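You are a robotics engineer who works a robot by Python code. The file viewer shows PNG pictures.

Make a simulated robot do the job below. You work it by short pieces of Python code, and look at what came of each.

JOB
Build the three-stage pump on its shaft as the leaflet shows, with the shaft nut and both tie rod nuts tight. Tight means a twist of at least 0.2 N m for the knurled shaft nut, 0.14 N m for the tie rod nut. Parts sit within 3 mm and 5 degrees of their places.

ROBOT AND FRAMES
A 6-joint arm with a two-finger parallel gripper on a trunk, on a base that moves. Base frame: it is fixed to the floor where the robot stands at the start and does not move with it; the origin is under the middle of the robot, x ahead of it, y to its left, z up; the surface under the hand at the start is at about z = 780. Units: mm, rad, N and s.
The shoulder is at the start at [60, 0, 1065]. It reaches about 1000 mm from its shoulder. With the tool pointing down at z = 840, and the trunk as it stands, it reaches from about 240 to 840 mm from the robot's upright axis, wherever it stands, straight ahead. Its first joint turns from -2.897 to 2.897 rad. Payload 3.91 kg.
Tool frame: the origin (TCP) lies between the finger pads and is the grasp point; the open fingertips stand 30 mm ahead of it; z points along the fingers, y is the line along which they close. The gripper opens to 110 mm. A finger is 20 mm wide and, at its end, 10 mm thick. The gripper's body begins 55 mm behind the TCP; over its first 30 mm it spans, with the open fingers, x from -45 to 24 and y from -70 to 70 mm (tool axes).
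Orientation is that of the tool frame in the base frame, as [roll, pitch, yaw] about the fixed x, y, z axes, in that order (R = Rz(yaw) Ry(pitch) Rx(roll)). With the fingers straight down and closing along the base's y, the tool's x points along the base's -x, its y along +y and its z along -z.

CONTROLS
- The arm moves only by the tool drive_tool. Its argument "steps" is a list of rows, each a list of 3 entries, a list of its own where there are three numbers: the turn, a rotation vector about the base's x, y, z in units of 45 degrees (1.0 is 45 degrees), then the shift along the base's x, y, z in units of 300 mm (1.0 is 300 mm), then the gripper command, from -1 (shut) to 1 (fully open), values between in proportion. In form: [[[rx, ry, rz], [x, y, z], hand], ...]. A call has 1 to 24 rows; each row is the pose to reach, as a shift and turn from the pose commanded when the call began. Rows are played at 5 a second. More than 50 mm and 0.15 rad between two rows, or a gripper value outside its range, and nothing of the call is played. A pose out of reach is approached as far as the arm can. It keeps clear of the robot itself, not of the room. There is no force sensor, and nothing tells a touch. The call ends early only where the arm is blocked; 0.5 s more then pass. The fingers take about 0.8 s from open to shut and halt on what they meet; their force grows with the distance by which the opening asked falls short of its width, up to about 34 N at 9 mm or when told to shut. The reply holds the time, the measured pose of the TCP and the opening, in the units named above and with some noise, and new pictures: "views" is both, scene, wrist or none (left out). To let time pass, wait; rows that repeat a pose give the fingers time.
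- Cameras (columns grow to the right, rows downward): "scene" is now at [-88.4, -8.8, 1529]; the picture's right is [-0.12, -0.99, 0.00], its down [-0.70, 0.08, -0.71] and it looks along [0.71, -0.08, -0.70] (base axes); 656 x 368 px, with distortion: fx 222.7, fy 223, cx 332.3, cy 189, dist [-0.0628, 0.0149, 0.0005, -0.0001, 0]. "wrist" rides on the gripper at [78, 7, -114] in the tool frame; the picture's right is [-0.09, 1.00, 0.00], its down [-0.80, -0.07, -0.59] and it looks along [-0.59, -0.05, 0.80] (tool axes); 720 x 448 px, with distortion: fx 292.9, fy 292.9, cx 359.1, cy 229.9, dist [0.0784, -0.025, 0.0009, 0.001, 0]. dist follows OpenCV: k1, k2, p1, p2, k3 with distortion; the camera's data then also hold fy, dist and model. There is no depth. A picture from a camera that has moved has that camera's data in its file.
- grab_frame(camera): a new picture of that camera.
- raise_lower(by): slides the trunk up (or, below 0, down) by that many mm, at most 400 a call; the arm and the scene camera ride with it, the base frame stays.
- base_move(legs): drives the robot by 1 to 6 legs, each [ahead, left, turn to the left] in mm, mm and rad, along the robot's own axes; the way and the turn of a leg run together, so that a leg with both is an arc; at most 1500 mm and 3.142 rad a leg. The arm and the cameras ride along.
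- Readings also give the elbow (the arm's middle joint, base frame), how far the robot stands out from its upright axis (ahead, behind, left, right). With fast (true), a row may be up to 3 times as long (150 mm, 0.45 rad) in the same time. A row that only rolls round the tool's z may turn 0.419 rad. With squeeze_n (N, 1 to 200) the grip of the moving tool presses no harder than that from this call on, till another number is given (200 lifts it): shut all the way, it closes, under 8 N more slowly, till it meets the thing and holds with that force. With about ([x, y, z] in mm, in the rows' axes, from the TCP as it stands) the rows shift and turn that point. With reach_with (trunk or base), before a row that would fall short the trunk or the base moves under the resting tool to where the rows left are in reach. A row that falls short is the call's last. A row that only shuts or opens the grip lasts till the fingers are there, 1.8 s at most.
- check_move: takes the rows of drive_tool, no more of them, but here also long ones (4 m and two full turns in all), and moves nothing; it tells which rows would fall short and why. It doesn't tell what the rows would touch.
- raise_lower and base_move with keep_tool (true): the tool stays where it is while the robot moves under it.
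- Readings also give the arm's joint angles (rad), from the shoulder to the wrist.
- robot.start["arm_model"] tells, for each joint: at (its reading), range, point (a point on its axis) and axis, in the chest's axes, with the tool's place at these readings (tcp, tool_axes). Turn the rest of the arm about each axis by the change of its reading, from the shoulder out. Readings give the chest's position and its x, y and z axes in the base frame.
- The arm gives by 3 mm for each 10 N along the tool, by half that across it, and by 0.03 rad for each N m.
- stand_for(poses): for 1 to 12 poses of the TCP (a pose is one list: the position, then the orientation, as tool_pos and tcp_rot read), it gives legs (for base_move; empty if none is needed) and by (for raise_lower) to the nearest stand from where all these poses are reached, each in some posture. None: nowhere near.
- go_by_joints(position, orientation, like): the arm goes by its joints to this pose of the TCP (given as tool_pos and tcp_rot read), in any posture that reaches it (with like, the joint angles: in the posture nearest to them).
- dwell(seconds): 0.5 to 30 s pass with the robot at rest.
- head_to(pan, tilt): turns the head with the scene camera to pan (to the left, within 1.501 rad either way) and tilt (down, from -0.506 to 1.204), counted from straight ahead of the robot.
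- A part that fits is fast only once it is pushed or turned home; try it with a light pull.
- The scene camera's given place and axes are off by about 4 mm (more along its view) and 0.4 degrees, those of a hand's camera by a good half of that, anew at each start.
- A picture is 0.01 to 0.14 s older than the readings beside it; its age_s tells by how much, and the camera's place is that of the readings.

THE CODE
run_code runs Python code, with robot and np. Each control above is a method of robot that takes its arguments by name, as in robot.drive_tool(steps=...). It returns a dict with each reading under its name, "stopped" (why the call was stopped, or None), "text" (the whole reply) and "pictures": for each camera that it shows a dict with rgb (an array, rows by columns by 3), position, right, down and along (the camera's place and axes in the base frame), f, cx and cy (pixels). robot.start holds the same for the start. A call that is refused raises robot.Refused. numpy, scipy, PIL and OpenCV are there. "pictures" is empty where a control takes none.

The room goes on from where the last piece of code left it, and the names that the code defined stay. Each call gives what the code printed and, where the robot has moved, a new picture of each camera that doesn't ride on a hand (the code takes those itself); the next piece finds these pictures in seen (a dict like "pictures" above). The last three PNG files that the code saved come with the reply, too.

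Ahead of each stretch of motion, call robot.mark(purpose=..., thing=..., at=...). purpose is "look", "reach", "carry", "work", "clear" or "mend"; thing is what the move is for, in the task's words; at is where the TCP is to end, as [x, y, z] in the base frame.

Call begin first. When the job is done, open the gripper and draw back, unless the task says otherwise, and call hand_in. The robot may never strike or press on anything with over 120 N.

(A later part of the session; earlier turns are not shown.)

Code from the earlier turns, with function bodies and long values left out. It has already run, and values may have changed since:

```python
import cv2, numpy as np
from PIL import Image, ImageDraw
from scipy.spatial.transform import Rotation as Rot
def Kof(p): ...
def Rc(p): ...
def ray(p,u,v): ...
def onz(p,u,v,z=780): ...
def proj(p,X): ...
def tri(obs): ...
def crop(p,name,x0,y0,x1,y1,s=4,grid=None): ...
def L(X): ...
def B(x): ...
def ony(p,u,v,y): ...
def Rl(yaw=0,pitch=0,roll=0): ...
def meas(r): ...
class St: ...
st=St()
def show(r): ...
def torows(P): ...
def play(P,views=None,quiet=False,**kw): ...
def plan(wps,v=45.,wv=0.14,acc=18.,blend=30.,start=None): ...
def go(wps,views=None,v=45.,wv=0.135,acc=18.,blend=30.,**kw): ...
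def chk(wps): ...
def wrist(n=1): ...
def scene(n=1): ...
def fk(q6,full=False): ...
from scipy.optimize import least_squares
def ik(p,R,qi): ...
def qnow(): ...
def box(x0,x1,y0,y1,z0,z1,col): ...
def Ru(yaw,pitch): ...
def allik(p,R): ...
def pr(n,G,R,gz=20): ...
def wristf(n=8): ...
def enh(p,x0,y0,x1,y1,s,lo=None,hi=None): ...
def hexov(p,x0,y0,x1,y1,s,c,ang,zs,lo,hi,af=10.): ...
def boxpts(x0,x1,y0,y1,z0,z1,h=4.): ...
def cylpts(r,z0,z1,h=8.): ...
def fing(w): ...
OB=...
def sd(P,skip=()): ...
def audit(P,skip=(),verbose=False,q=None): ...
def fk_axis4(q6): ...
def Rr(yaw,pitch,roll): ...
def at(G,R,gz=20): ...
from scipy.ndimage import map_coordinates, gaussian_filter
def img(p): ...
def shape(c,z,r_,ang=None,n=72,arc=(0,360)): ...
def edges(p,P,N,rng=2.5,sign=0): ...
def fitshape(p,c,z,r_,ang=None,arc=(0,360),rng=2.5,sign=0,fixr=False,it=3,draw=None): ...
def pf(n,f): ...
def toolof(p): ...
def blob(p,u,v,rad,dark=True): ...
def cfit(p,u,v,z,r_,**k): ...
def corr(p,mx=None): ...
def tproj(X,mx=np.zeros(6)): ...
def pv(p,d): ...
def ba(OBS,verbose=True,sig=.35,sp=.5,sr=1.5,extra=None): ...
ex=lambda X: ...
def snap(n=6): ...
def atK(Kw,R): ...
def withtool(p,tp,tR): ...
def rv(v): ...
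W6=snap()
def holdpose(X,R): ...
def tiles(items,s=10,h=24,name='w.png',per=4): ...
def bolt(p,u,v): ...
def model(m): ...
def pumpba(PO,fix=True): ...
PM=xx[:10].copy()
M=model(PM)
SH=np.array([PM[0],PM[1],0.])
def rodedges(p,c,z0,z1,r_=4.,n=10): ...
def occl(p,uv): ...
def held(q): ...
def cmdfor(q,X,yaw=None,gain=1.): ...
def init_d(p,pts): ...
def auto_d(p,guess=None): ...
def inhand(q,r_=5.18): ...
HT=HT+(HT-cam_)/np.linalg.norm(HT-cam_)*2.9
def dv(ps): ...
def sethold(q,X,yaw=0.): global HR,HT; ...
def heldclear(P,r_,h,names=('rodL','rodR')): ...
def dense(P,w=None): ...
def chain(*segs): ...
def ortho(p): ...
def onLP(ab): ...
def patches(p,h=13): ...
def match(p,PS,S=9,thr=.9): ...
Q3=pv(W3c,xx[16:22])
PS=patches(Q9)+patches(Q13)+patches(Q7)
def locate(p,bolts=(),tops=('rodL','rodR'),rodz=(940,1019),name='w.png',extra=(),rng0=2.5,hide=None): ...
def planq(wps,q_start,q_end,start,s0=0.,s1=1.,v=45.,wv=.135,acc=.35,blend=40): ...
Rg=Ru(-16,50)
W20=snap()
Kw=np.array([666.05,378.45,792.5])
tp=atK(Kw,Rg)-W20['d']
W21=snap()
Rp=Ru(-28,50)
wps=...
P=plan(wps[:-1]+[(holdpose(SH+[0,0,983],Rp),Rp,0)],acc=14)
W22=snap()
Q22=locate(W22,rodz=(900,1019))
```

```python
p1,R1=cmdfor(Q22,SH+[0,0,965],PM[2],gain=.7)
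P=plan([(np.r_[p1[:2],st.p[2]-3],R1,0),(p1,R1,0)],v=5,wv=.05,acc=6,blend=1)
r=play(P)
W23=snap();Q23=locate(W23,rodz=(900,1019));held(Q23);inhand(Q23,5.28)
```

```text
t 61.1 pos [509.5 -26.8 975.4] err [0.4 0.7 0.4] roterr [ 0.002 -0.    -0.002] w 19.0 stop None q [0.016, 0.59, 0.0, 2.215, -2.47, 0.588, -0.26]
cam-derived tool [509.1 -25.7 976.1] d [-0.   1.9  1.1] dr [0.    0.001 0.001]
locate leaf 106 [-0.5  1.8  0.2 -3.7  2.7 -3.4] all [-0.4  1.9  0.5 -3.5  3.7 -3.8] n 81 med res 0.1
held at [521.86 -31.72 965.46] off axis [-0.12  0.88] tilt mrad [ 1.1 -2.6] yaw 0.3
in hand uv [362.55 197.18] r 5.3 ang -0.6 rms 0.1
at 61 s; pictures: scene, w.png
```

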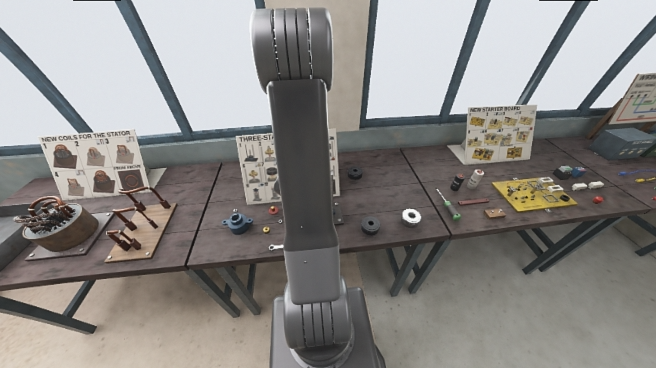

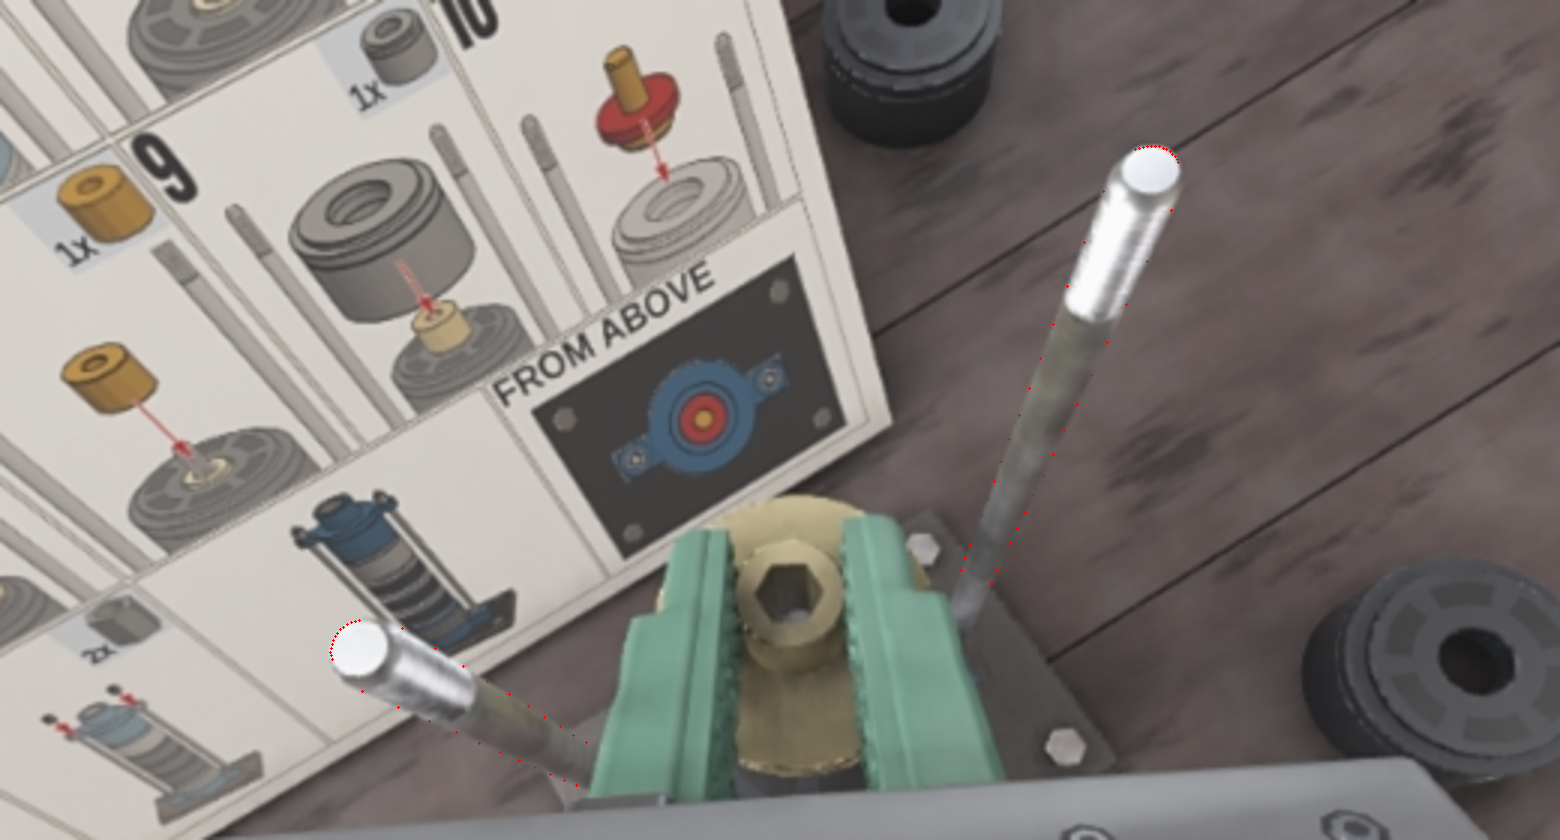

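```python
p1,R1=cmdfor(Q23,SH+[0,0,952],PM[2]+.3,gain=.5)
r=play(plan([(np.r_[p1[:2],st.p[2]-1],R1,0),(p1,R1,0)],v=5,wv=.05,acc=6,blend=1))
W24=snap(3);Q24=locate(W24,rodz=(900,1019),name=None);X,_=held(Q24)
if X[2]<954:
    p1,R1=cmdfor(Q24,SH+[0,0,900],gain=0)
    r=play(plan([(p1,R1,0)],v=12,wv=.05,acc=5,blend=1))
    W25=snap();Q25=locate(W25,rodz=(880,990),tops=('shaft',));held(Q25)
```

```text
t 62.0 pos [509.7 -26.3 962.3] err [0.4 2.1 0.8] roterr [ 0.003 -0.     0.004] w 19.0 stop None q [0.033, 0.63, 0.0, 2.213, -2.539, 0.613, -0.208]
cam-derived tool [508.  -26.7 960.6] d [-1.3  1.8 -0.9] dr [0.002 0.001 0.007]
locate leaf 104 [ 0.   1.3  2.4 -3.6  1.5 -3.5] all [ 0.4  1.6  2.9 -3.9  3.5 -4.7] n 85 med res 0.12
held at [521.58 -32.98 952.33] off axis [-0.41 -0.39] tilt mrad [ 2.  -1.9] yaw 0.8
t 63.6 pos [509.3 -28.4 913.1] err [-0.3 -0.3  3.9] roterr [-0.    -0.004  0.005] w 19.0 stop None q [0.044, 0.794, 0.0, 2.199, -2.646, 0.744, -0.082]
cam-derived tool [507.9 -26.  912.3] d [-1.7  2.1  3.1] dr [-0.002 -0.003  0.006]
locate leaf 75 [ 0.1  0.3  0.8 -1.6  2.  -2.1] all [ 0.9  0.7  1.8 -2.5  6.7 -3.4] n 73 med res 0.12
held at [521.65 -32.9  902.85] off axis [-0.34 -0.31] tilt mrad [-0.1 -2.5] yaw 0.8
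at 64 s; pictures: scene, w.png
```

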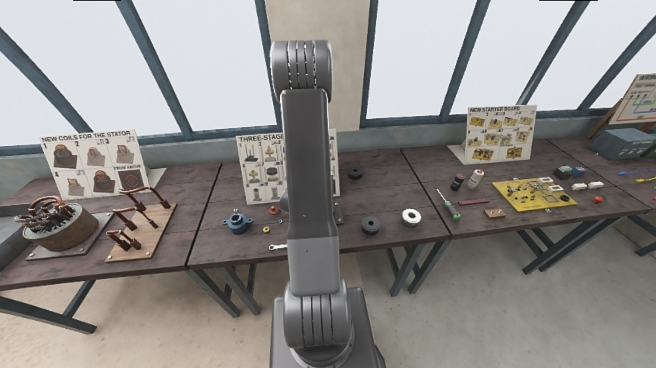

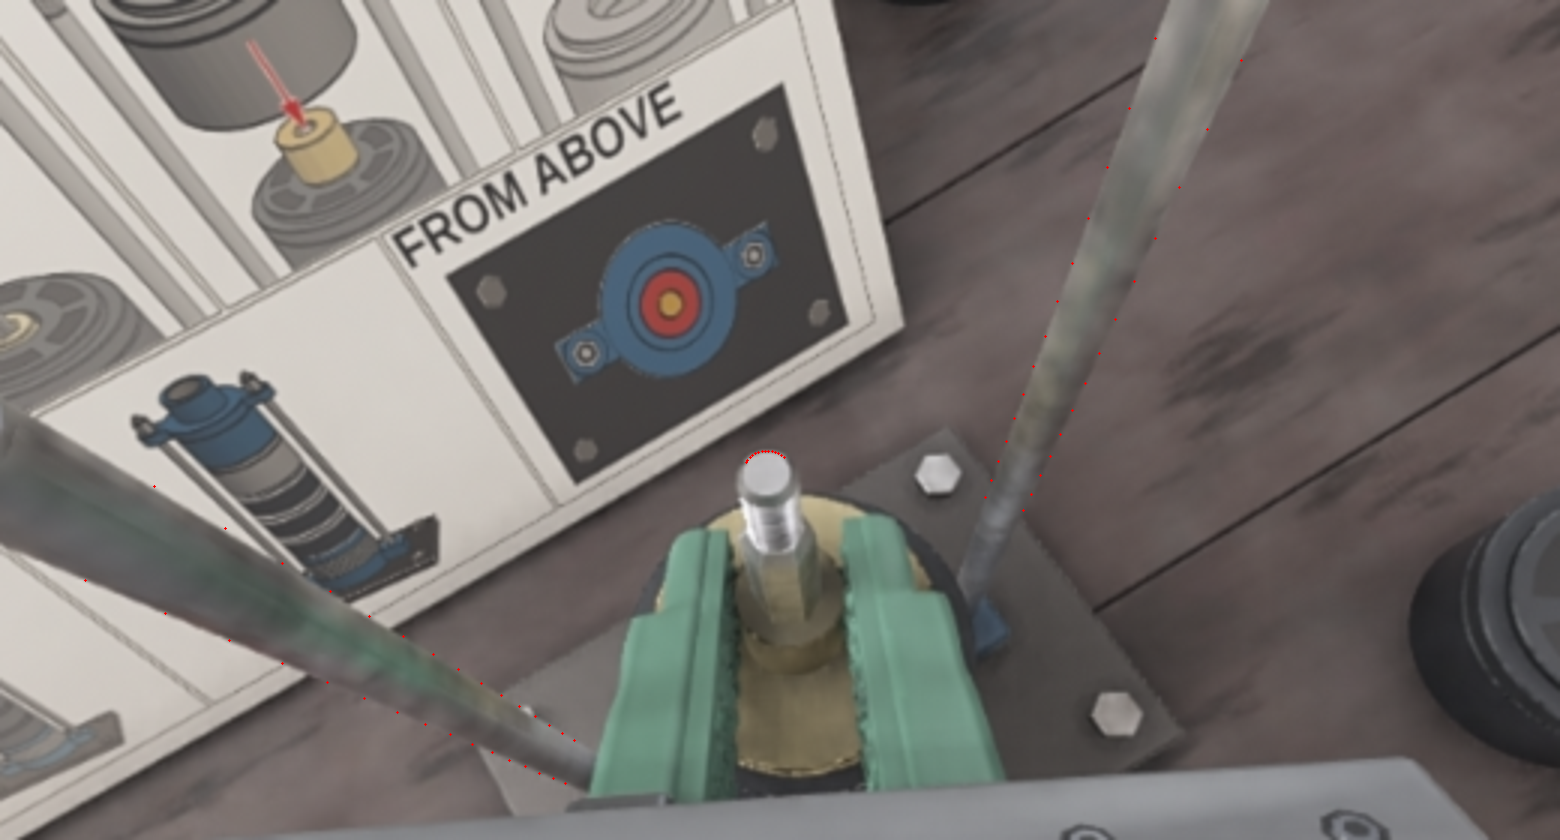

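```python
OB['imp']=(*SH[:2],28,883)
for q_ in(Q22,Q23):
    f=fitshape(q_,(610,-250),811,11.5,rng=3,sign=1) if False else None
fA=fitshape(Q3,(433,-227),811,11.5,rng=4,sign=1);pf('dA',fA)
for ps in(-55,-65,-80):
    R_=Ru(ps,62);p_=atK(np.array([433,-227,788.])-2*dv(ps),R_);q_,e=ik(p_,R_,np.radians([10,70,130,-140,70,0]));print(ps,e);audit([(p_,R_,90)],skip=('dA',),q=q_)
R_=Ru(-65,62);q_,e=ik(atK(SH+[0,0,1050],R_),R_,np.radians([-22,30,115,-78,62,-40]));audit([(atK(SH-2*dv(-65)+[0,0,z],R_),R_,73) for z in np.linspace(1050,878,8)],skip=('shaft','stack','imp'),q=q_)
```

```text
dA {'c': array([ 433.03, -226.29]), 'r': np.float64(11.11), 'ang': np.float64(0.0), 'uv': array([165.04,  88.37]), 'rms': 0.18}
-55 1.5631940186722204e-15
rows 1 q end [  26.   73.  127. -154.   80.   10.] maxstep  lim margin [138.  45.  25.  10.  35. 162.] min|q5| 80.0
{'fing-table': 7.6, 'body-table': 16.6, 'wrist-table': 28.1, 'body-stack': 77.4, 'fore-table': 78.3, 'body-base': 78.4}
-65 1.1368683772161603e-15
rows 1 q end [  18.   71.  125. -137.   74.   12.] maxstep  lim margin [146.  47.  27.  27.  41. 160.] min|q5| 74.0
{'fing-table': 7.6, 'body-table': 16.6, 'wrist-table': 28.1, 'body-stack': 57.6, 'body-base': 58.6, 'body-imp': 66.6}
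-80 5.684341886080802e-16
rows 1 q end [   8.   69.  120. -113.   65.   10.] maxstep  lim margin [156.  49.  32.  51.  50. 162.] min|q5| 65.0
{'fing-table': 7.6, 'body-table': 16.6, 'wrist-table': 28.1, 'wrist-stack': 34.0, 'body-stack': 38.9, 'body-rodR': 39.6}
rows 8 q end [-23.  56. 114. -87.  62. -11.] maxstep [0. 4. 1. 2. 1. 4.] lim margin [139.  62.  37.  77.  48. 133.] min|q5| 62.0
{'fing-rodL': 11.7, 'body-rodL': 11.9, 'cam-rodL': 24.8, 'wrist-rodL': 28.7, 'fing-base': 36.6, 'fing-rodR': 37.4}
at 64 s; pictures: none, as the robot has not moved
```

```python
Rd_=Ru(-65,62);K=np.array([433,-226.5,788.])-2*dv(-65);pre=atK(K+[0,0,42],Rd_)
p1=st.p+[0,0,3];P=[(p1,st.R,19),(p1,st.R,36)]
P+=plan([(p1-dv(-28)*75+[0,0,12],Ru(-33,52),40),((405,-70,905),Ru(-52,58),60),((410,-160,875),Rd_,96),(pre,Rd_,96)],start=P[-1])
audit(dense(P),skip=('shaft',));c=robot.check_move(steps=torows(P));print(c['text'])
if 'every row' in c['text']:
    robot.mark(purpose='clear',thing='second impeller',at=B(p1-dv(-28)*75+[0,0,12]).tolist())
    r=play(P[:2]+plan([(p1-dv(-28)*75+[0,0,12],Ru(-33,52),40)],start=P[1]))
    W26=snap(4)
    robot.mark(purpose='reach',thing='second diffuser',at=B(atK(K,Rd_)).tolist())
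    P=plan([((405,-70,905),Ru(-52,58),60),((410,-160,875),Rd_,96),(pre,Rd_,96)]);audit(dense(P))
    r=play(P)
    W27=snap()
    Q26=locate(W26,rodz=(880,990),tops=('shaft',),name='w1.png')
    for z in(880,883): pf(('disc',z),fitshape(Q26,SH,z,27.7,arc=(90,230),rng=3))
    crop(W27,'w.png',100,0,620,280,3,20)
    for z in(809,812):
        f=fitshape(W27,K,z,11.5,rng=7,sign=1);pf(('hole',z),f)
        pf('spigot',fitshape(W27,f['c'],z,30.5,rng=3,arc=(20,210)))
```

```text
rows 36 q end [  17.   64.  128. -136.   70.    9.] maxstep [2. 1. 2. 2. 2. 1.] lim margin [147.  54.  14.  13.  45. 160.] min|q5| 42.0
{'fing-imp': 0.2, 'fing-rodL': 8.0, 'fing-stack': 11.2, 'fing-rodR': 12.1, 'body-rodL': 12.2, 'fing-dA': 20.4}
every row is in reach
t 65.7 pos [443.8   7.7 923.4] err [ 0.4  0.5 -0.8] roterr [-0.004 -0.001 -0.001] w 39.8 stop None q [-0.192, 0.764, 0.0, 2.368, -2.367, 0.902, -0.01]
cam-derived tool [443.3   8.9 923.9] d [-0.1  1.8 -0.3] dr [-0.003  0.003  0.002]
rows 24 q end [  17.   64.  128. -136.   70.    9.] maxstep [2. 1. 1. 2. 2. 1.] lim margin [147.  54.  14.  28.  45. 160.] min|q5| 52.0
{'fing-dA': 20.4, 'fing-stack': 29.3, 'fing-imp': 31.1, 'fing-rodL': 33.6, 'fing-shaft': 44.8, 'body-stack': 46.2}
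t 67.8 pos [ 422.8 -204.3  852.1] err [-0.1  0.4 -0.4] roterr [-0.005  0.003  0.002] w 96.0 stop None q [0.305, 1.115, 0.0, 2.239, -2.377, 1.234, 0.161]
cam-derived tool [ 420.8 -202.9  852.3] d [-2.   1.8 -0.2] dr [-0.003  0.006  0.004]
locate leaf 68 [-0.8 -0.2  0.4 -1.5  1.6 -0.1] all [-0.6  1.3  1.  -4.   3.3 -3.6] n 57 med res 0.19
('disc', 880) {'c': array([523.54, -33.4 ]), 'r': np.float64(28.53), 'ang': np.float64(0.0), 'uv': array([345.97, 115.05]), 'rms': 0.42}
('disc', 883) {'c': array([521.21, -32.33]), 'r': np.float64(27.75), 'ang': np.float64(0.0), 'uv': array([346.24, 115.37]), 'rms': 0.37}
('hole', 809) {'c': array([ 432.42, -227.99]), 'r': np.float64(11.24), 'ang': np.float64(0.0), 'uv': array([365.28, 213.28]), 'rms': 0.38}
spigot {'c': array([ 432.14, -227.59]), 'r': np.float64(30.7), 'ang': np.float64(0.0), 'uv': array([365.45, 213.92]), 'rms': 0.3}
('hole', 812) {'c': array([ 431.66, -226.52]), 'r': np.float64(11.04), 'ang': np.float64(0.0), 'uv': array([365.27, 213.27]), 'rms': 0.39}
spigot {'c': array([ 431.37, -226.13]), 'r': np.float64(30.14), 'ang': np.float64(0.0), 'uv': array([365.46, 213.92]), 'rms': 0.3}
at 68 s; pictures: scene, w1.png, w.png
```

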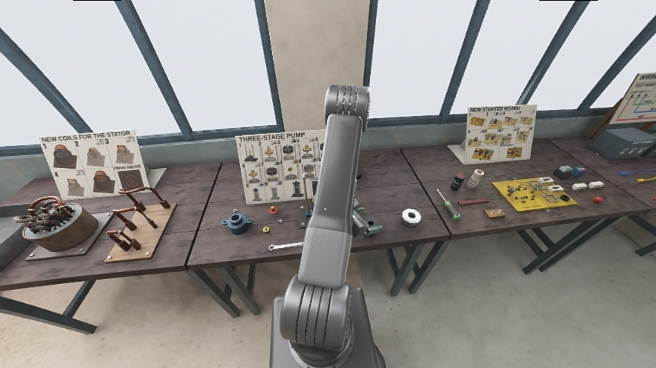

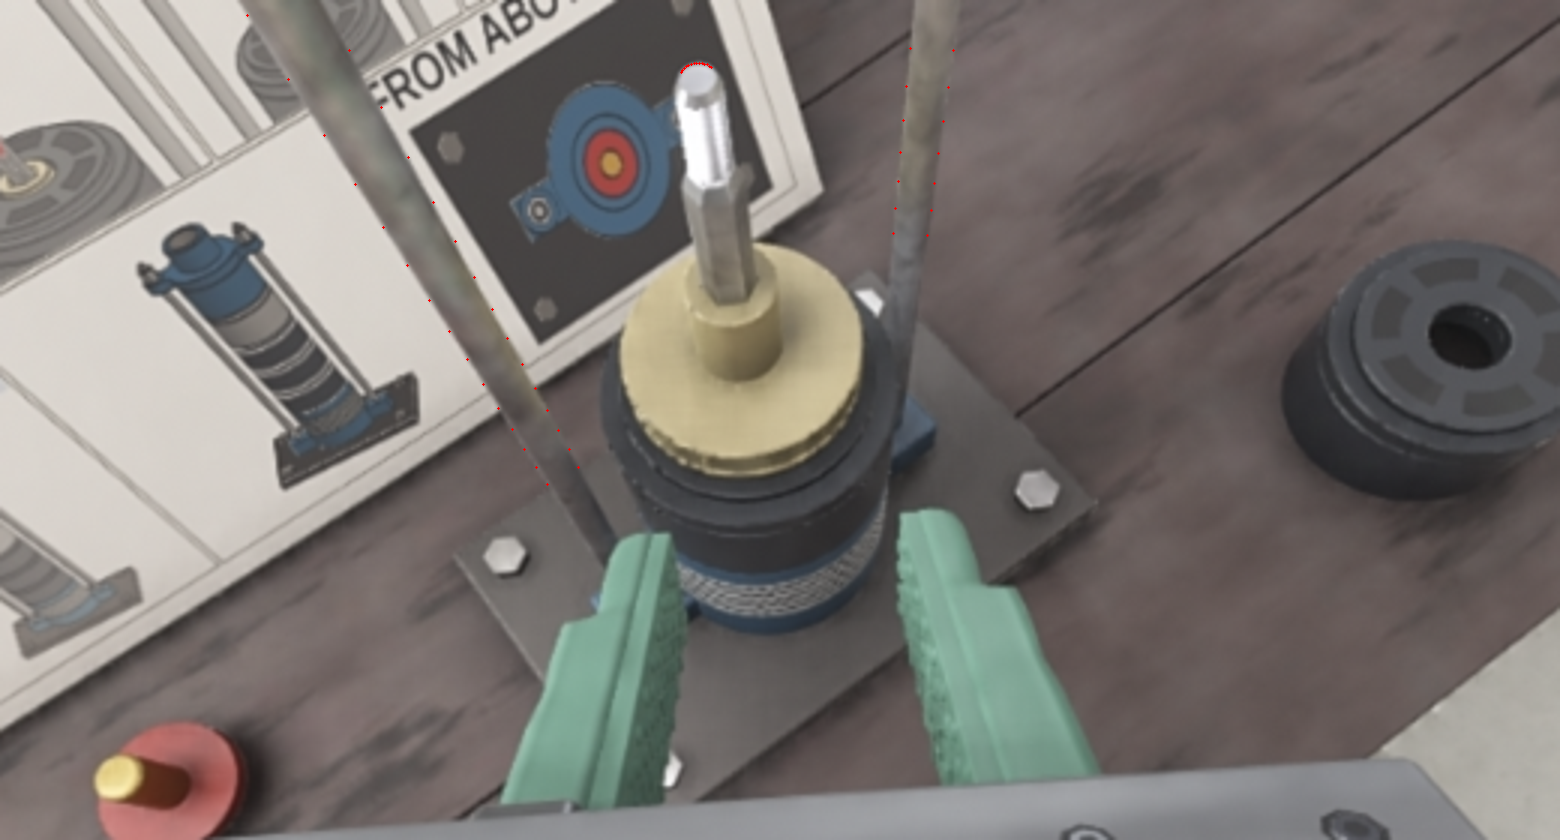

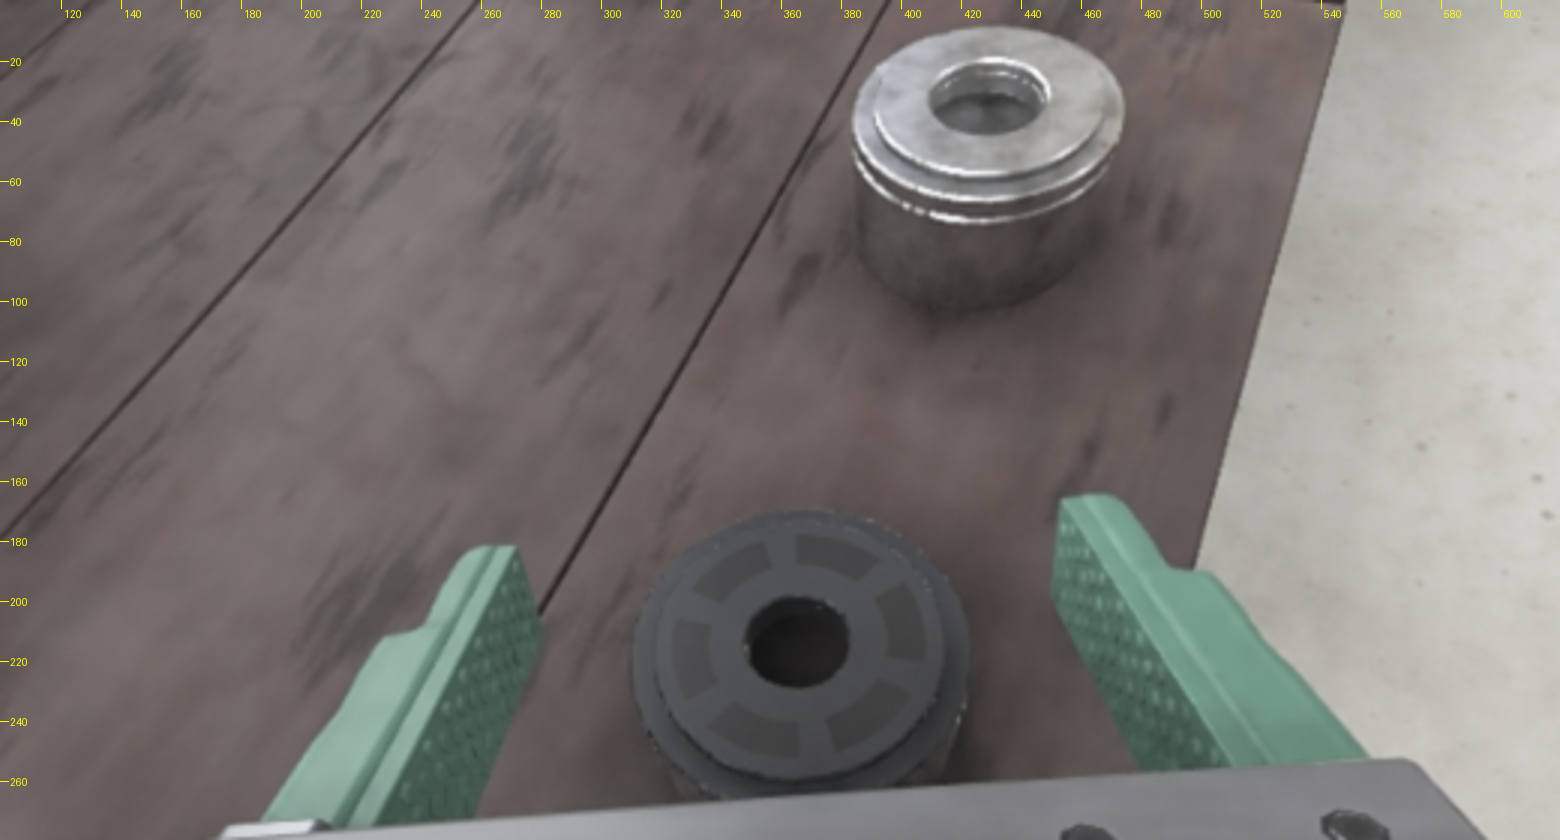

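```python
c=np.array([431.9,-227.1,788.]);tp=atK(c-2*dv(-65),Rd_)-W27['d']
P=plan([(tp,Rd_,86)],acc=14)+[(tp,Rd_,0)]
r=play(P)
W28=snap()
crop(W28,'w.png',200,80,520,280,5,20)
for z in(809,811):
    f=fitshape(W28,c,z,11.4,rng=5,sign=1);pf(('hole',z),f)
    pf('spigot',fitshape(W28,f['c'],z,30.5,rng=3,arc=(20,210)));pf('outer',fitshape(W28,f['c'],z-3,36.3,rng=3,arc=(-130,0)))
```

```text
t 69.8 pos [ 423.4 -206.3  811. ] err [-0.4  0.8  0.4] roterr [-0.003  0.002  0.002] w 72.5 stop None q [0.319, 1.243, 0.0, 2.182, -2.405, 1.288, 0.211]
cam-derived tool [ 421.6 -204.7  811.5] d [-2.2  2.4  0.9] dr [-0.001  0.003  0.004]
('hole', 809) {'c': array([ 432.46, -227.39]), 'r': np.float64(11.3), 'ang': np.float64(0.0), 'uv': array([360.86, 179.37]), 'rms': 0.22}
spigot {'c': array([ 432.36, -227.47]), 'r': np.float64(31.0), 'ang': np.float64(0.0), 'uv': array([361.11, 179.31]), 'rms': 0.38}
outer {'c': array([ 432.56, -227.35]), 'r': np.float64(37.21), 'ang': np.float64(0.0), 'uv': array([361.05, 182.74]), 'rms': 0.38}
('hole', 811) {'c': array([ 431.79, -226.13]), 'r': np.float64(11.12), 'ang': np.float64(0.0), 'uv': array([360.86, 179.37]), 'rms': 0.22}
spigot {'c': array([ 431.7 , -226.21]), 'r': np.float64(30.51), 'ang': np.float64(0.0), 'uv': array([361.11, 179.3 ]), 'rms': 0.39}
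outer {'c': array([ 432.03, -226.23]), 'r': np.float64(36.47), 'ang': np.float64(0.0), 'uv': array([360.91, 182.5 ]), 'rms': 0.37}
at 70 s; pictures: scene, w.png
```

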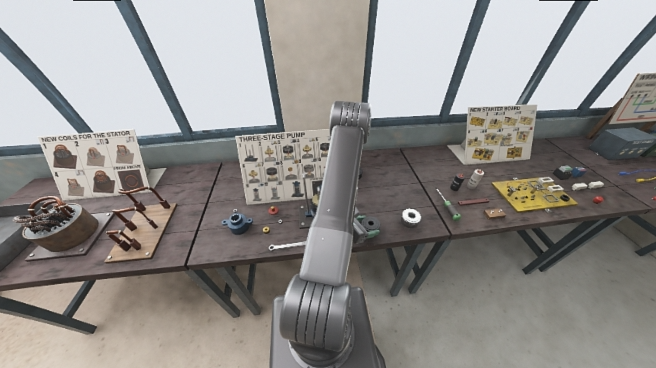

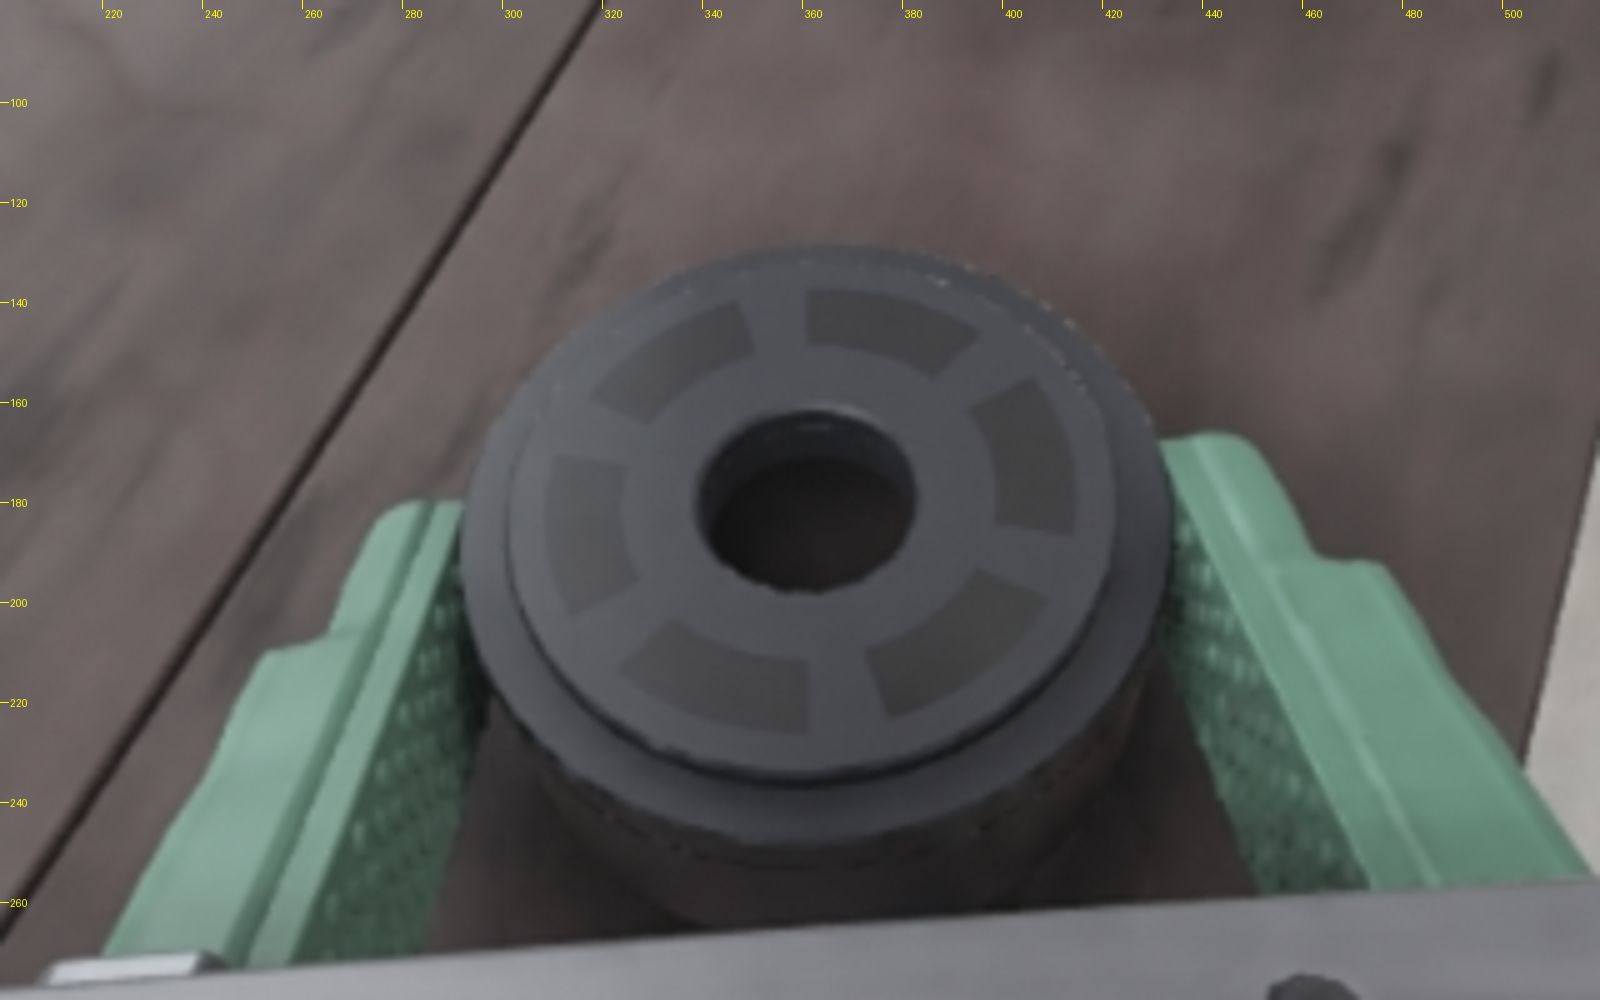

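```python
sethold(W28,(431.75,-226.2,811.0));del OB['dA']
off=np.array([.8,-2.0,0])
P=chain(([(holdpose((434,-222,930),Rd_),Rd_,0),(holdpose((462,-165,1085),Rd_),Rd_,0),(holdpose(SH+off+[0,0,1072],Rd_),Rd_,0)],dict(blend=45,acc=14)),
        ([(holdpose(SH+off+[0,0,976],Rd_),Rd_,0)],dict(v=22,acc=9)))
audit(dense(P,73));heldclear(P,37,33);c=robot.check_move(steps=torows(P));print(c['text'])
```

```text
HT [10.704 -0.003 21.202]
rows 60 q end [-23.  45. 115. -81.  63. -23.] maxstep [2. 3. 1. 4. 2. 4.] lim margin [139.  47.  20.  26.  42. 133.] min|q5| 54.0
{'body-rodL': 9.5, 'fing-table': 10.4, 'fing-rodL': 11.6, 'body-table': 19.4, 'wrist-table': 31.0, 'fing-shaft': 31.4}
held clearance 7.0
every row is in reach
at 70 s; pictures: scene
```

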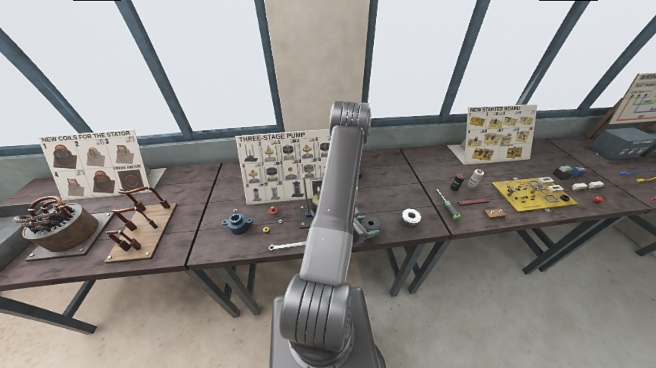

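```python
robot.mark(purpose='carry',thing='second diffuser',at=B(holdpose(SH+[0,0,901],Rd_)).tolist())
r=play(P)
W29=snap();Q29=locate(W29,rodz=(965,1019));X,_=held(Q29)
pf('spigot',fitshape(Q29,X,X[2],30.5,rng=2,arc=(20,210)))
```

```text
t 74.8 pos [512.9 -14.3 977.3] err [ 0.2 -1.2  0.8] roterr [-0.004  0.001  0.004] w 72.5 stop None q [-0.407, 0.778, 0.0, 2.012, -1.419, 1.107, -0.394]
cam-derived tool [511.6 -11.6 977.1] d [-1.1  1.5  0.6] dr [-0.004  0.003  0.002]
locate leaf 46 [-0.5  0.9  0.2  0.6  1.2 -0.4] all [ 0.5  1.8  0.2 -1.4  3.3 -2.9] n 65 med res 0.1
held at [521.58 -31.6  976.79] off axis [-0.41  0.99] tilt mrad [-4.7  3.3] yaw -0.2
spigot {'c': array([521.32, -31.08]), 'r': np.float64(30.32), 'ang': np.float64(0.0), 'uv': array([361.08, 180.24]), 'rms': 0.35}
at 75 s; pictures: scene, w.png
```

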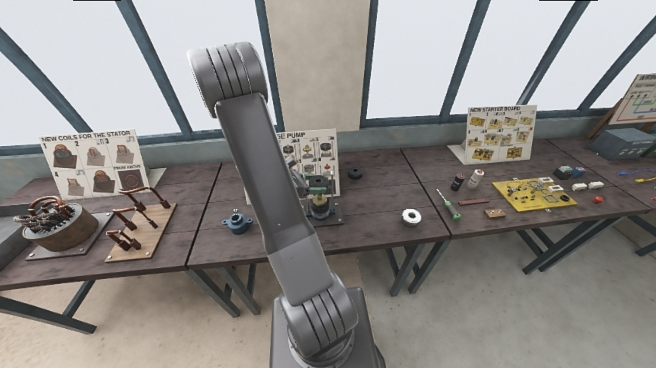

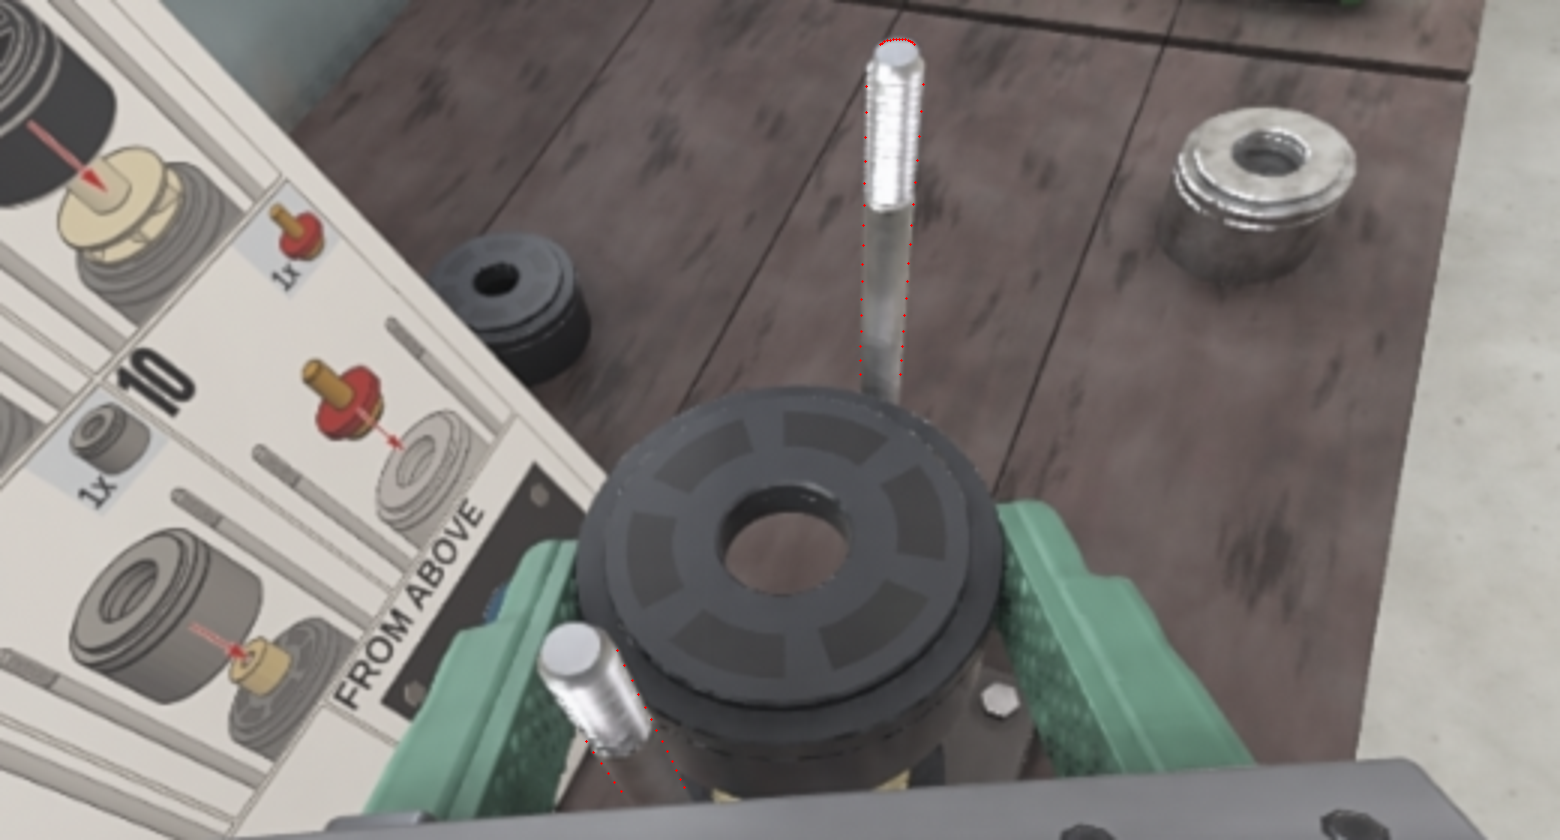

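```python
p1,R1=cmdfor(Q29,SH+[0,-.2,913],gain=.6)
r=play(plan([(p1,R1,0)],v=18,acc=9))
W30=snap();Q30=locate(W30,rodz=(915,1000),tops=('shaft',),name='w1.png');X,_=held(Q30)
if np.hypot(*(X-SH)[:2])<1.8:
    p1,R1=cmdfor(Q30,SH+[0,0,898.5],gain=.5)
    r=play(plan([(np.r_[p1[:2],st.p[2]-2],R1,0),(p1,R1,0)],v=5,wv=.05,acc=6,blend=1))
    W31=snap();Q31=locate(W31,rodz=(905,990),tops=('shaft',));X,_=held(Q31)
```

```text
t 76.3 pos [514.  -15.1 913.3] err [ 0.8 -0.8  0.5] roterr [0.    0.002 0.001] w 72.5 stop None q [-0.384, 0.934, 0.0, 2.007, -1.515, 1.079, -0.225]
cam-derived tool [512.  -14.6 913.1] d [-1.2 -0.3  0.4] dr [-0.     0.004  0.002]
locate leaf 35 [-0.1  1.2  0.1  0.4  0.1  1.6] all [ 0.6  0.8 -0.2  1.1  1.1  2.1] n 52 med res 0.14
held at [522.74 -35.03 912.23] off axis [ 0.76 -2.44] tilt mrad [4.9 0.1] yaw 0.0
at 76 s; pictures: scene, w1.png
```

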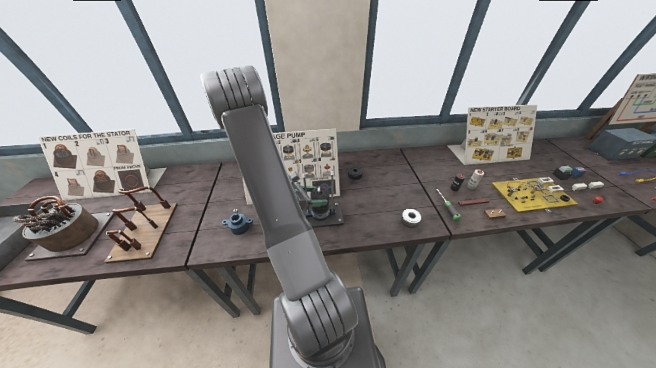

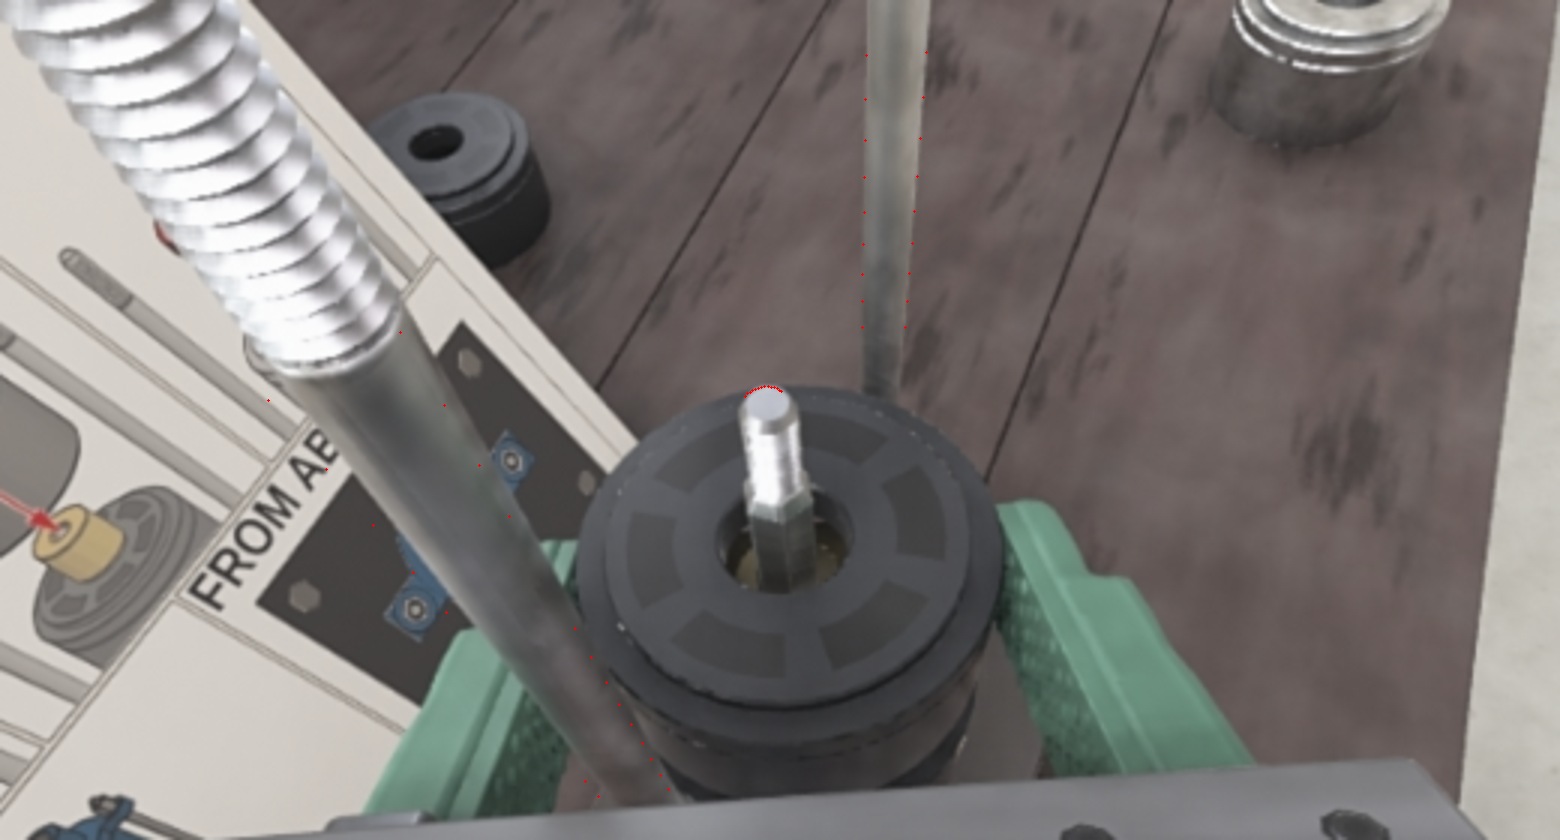

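```python
def locate(p,bolts=(),tops=('rodL','rodR'),rodz=(940,1019),name='w.png',extra=(),hide=None,mm0=2.,d0=None):
    d=np.zeros(6);I=img(p);pri=np.array([2.]*3+[5.]*3);LX=np.zeros((0,3));LU=np.zeros((0,2));ls=1
    for it in range(2):
        m=match(pv(p,d),PS)
        if len(m)>=6:
            LX=np.array([onLP(PS[i][0]) for i,_ in m]);LU=np.array([uv for _,uv in m]);ls=.35*np.sqrt(max(1,len(m)/15))
            d=least_squares(lambda x:np.r_[((proj(pv(p,x),B(LX))-LU)/ls).ravel(),x/pri],d,loss='cauchy',diff_step=1e-3).x
    if len(LX)==0 and d0 is None and tops: d=auto_d(p)
    if d0 is not None: d=np.array(d0,float)
    dl=d.copy()
    for it,mm in enumerate((mm0,mm0*.7,.8,.5,.3)):
        q=pv(p,d);S=[]
        for k in('rodL','rodR'):
            if rodz:
                P,N=rodedges(q,M[k],*rodz,n=16);S.append((P,N,np.tile([0,0,1.],(len(P),1))))
        for k in tops:
            a0=np.degrees(np.arctan2(*(M[k]-L(q['position']))[1::-1]))
            P,N=shape(M[k],M[k][2],3.0,n=14,arc=(a0-55,a0+60));S.append((P,N,np.cross([0,0,1],N)))
        for k in bolts:
            P,N=shape(M[k],M[k][2],6.15,ang=PM[2]);S.append((P[1::3],N[1::3],np.cross([0,0,1],N[1::3])))
        for P,N in extra: S.append((P,N,np.cross([0,0,1],N)))
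        P,N,T=[np.vstack([s[i] for s in S]) for i in range(3)]
        uv=proj(q,B(P));dep=(B(P)-q['position'])@q['along'];ok=occl(p,uv)&(dep>15)
        if hide is not None: ok&=~hide(uv)
        P,N,T,uv,dep=P[ok],N[ok],T[ok],uv[ok],dep[ok];rg=np.maximum(1.,mm*293/dep);rng=np.ceil(rg.max())
        t=proj(q,B(P+.1*T))-uv;t/=np.linalg.norm(t,axis=1)[:,None];n=np.c_[t[:,1],-t[:,0]]
        s=np.arange(-rng-1,rng+1.01,.1);Q=uv[:,None]+n[:,None]*s[None,:,None]
        Vv=np.stack([map_coordinates(I[...,c],[Q[...,1],Q[...,0]],order=1,mode='nearest') for c in range(3)],-1)
        G=np.linalg.norm(gaussian_filter(Vv,(0,5,0),order=(0,1,0)),axis=2)*10*(np.abs(s)[None]<=rg[:,None])
        k=G.argmax(1);E=uv+n*s[k][:,None];g=G[np.arange(len(k)),k];wt=np.clip(g/25,0,1);sg=np.maximum(.5,rg*(.5 if it<3 else .3))
        def fn(x):
            q=pv(p,x);return np.r_[((proj(q,B(P))-E)*n).sum(1)*wt/sg,((proj(q,B(LX))-LU)/ls).ravel() if len(LX) else [],x/pri]
        so=least_squares(fn,d,loss='cauchy',diff_step=1e-3);d=so.x
    q=pv(p,d);print('locate leaf',len(LX),dl.round(1),'all',d.round(1),'n',len(P),'med res',np.median(np.abs(((proj(q,B(P))-E)*n).sum(1))).round(2))
    Rd=Rot.from_rotvec(d[3:]/1000).as_matrix();cam=L(p['position'])
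    q['tR']=Rd@p['tR'];q['tp']=cam+d[:3]+Rd@(p['tp']-cam);q['dd']=d
    if name:
        im=crop(p,name,100,0,620,280,3);dr=ImageDraw.Draw(im)
        for a,b in(proj(q,B(P))-[100,0]+.5)*3: dr.ellipse([a-1,b-1,a+1,b+1],fill=(255,0,0))
        im.save(name)
    return q
Q30=locate(W30,rodz=(915,1000),tops=('shaft',));X,_=held(Q30)
pf('spigot',fitshape(Q30,X,X[2],30.5,rng=2,arc=(20,210)));pf('hole',fitshape(Q30,X,X[2],11.2,rng=2,arc=(20,210),sign=1))
```

```text
locate leaf 35 [-0.1  1.2  0.1  0.4  0.1  1.6] all [ 1.2  2.2  0.7 -1.2  4.7 -2.4] n 53 med res 0.2
held at [522.51 -34.13 913.12] off axis [ 0.52 -1.54] tilt mrad [2.6 3.7] yaw -0.2
spigot {'c': array([522.28, -33.71]), 'r': np.float64(30.36), 'ang': np.float64(0.0), 'uv': array([361.09, 180.06]), 'rms': 0.32}
hole {'c': array([523.04, -35.24]), 'r': np.float64(11.98), 'ang': np.float64(0.0), 'uv': array([360.84, 177.28]), 'rms': 0.57}
at 76 s; pictures: w.png
```

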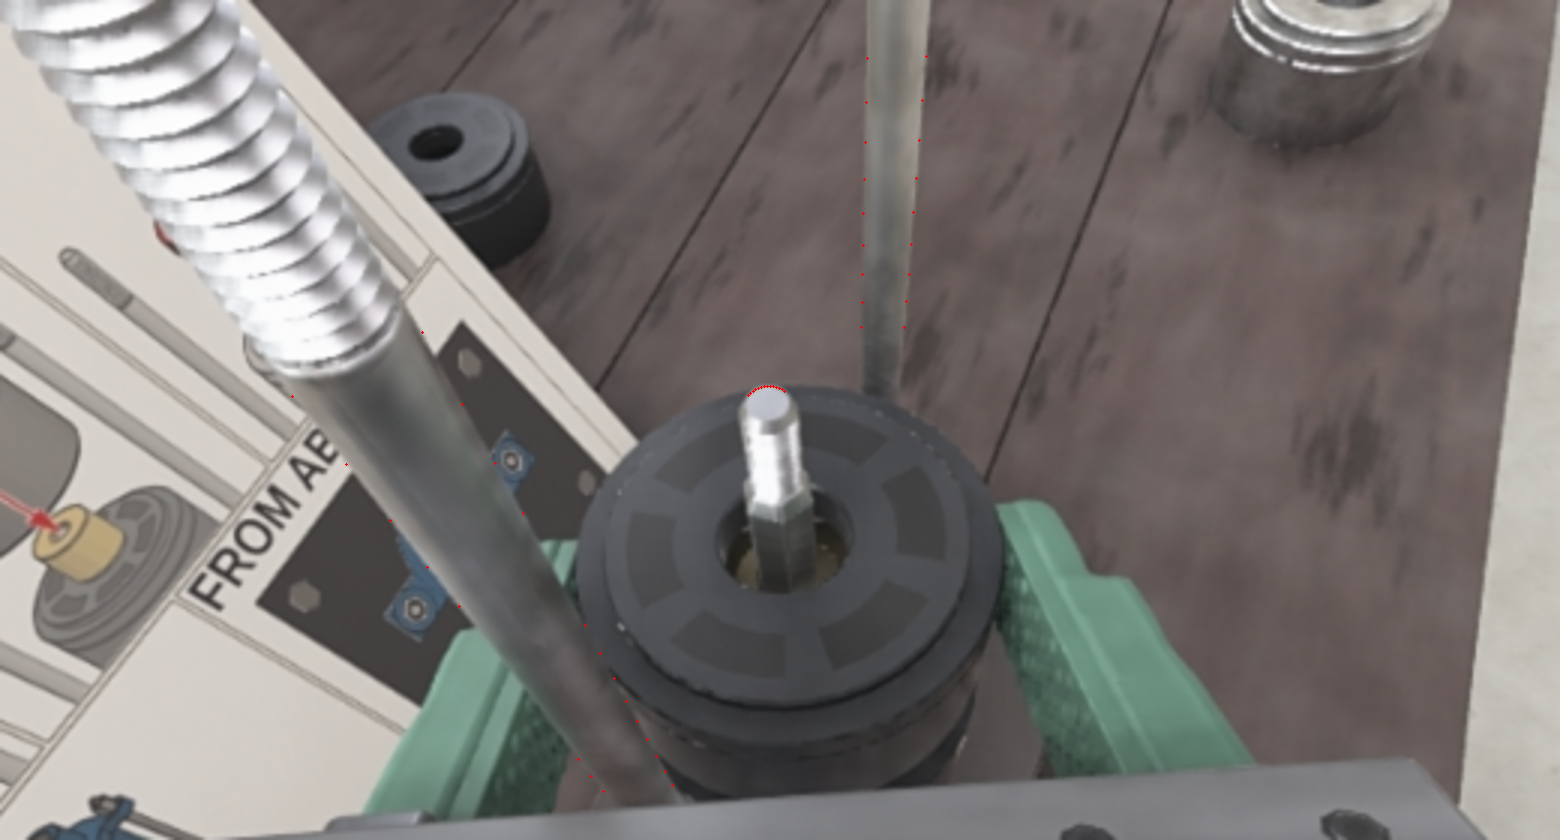

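```python
p1,R1=cmdfor(Q30,SH+[0,-.2,898.5],gain=.5)
r=play(plan([(np.r_[p1[:2],st.p[2]-2],R1,0),(p1,R1,0)],v=5,wv=.05,acc=6,blend=1))
W31=snap();Q31=locate(W31,rodz=(905,990),tops=('shaft',));X,_=held(Q31)
```

```text
t 77.1 pos [512.8 -12.2 901. ] err [0.2 0.7 2.9] roterr [-0.004  0.004  0.002] w 72.5 stop None q [-0.387, 0.972, 0.0, 1.998, -1.529, 1.084, -0.194]
cam-derived tool [511.9 -12.2 899.9] d [-0.7  0.7  1.8] dr [-0.004  0.005  0.003]
locate leaf 37 [-0.7  1.1  0.7  0.3 -0.5 -1.7] all [ 0.4  1.7  1.4 -1.   4.1 -4.4] n 56 med res 0.19
held at [521.52 -32.26 900.73] off axis [-0.46  0.33] tilt mrad [-2.1  2.3] yaw -0.3
at 77 s; pictures: scene, w.png
```

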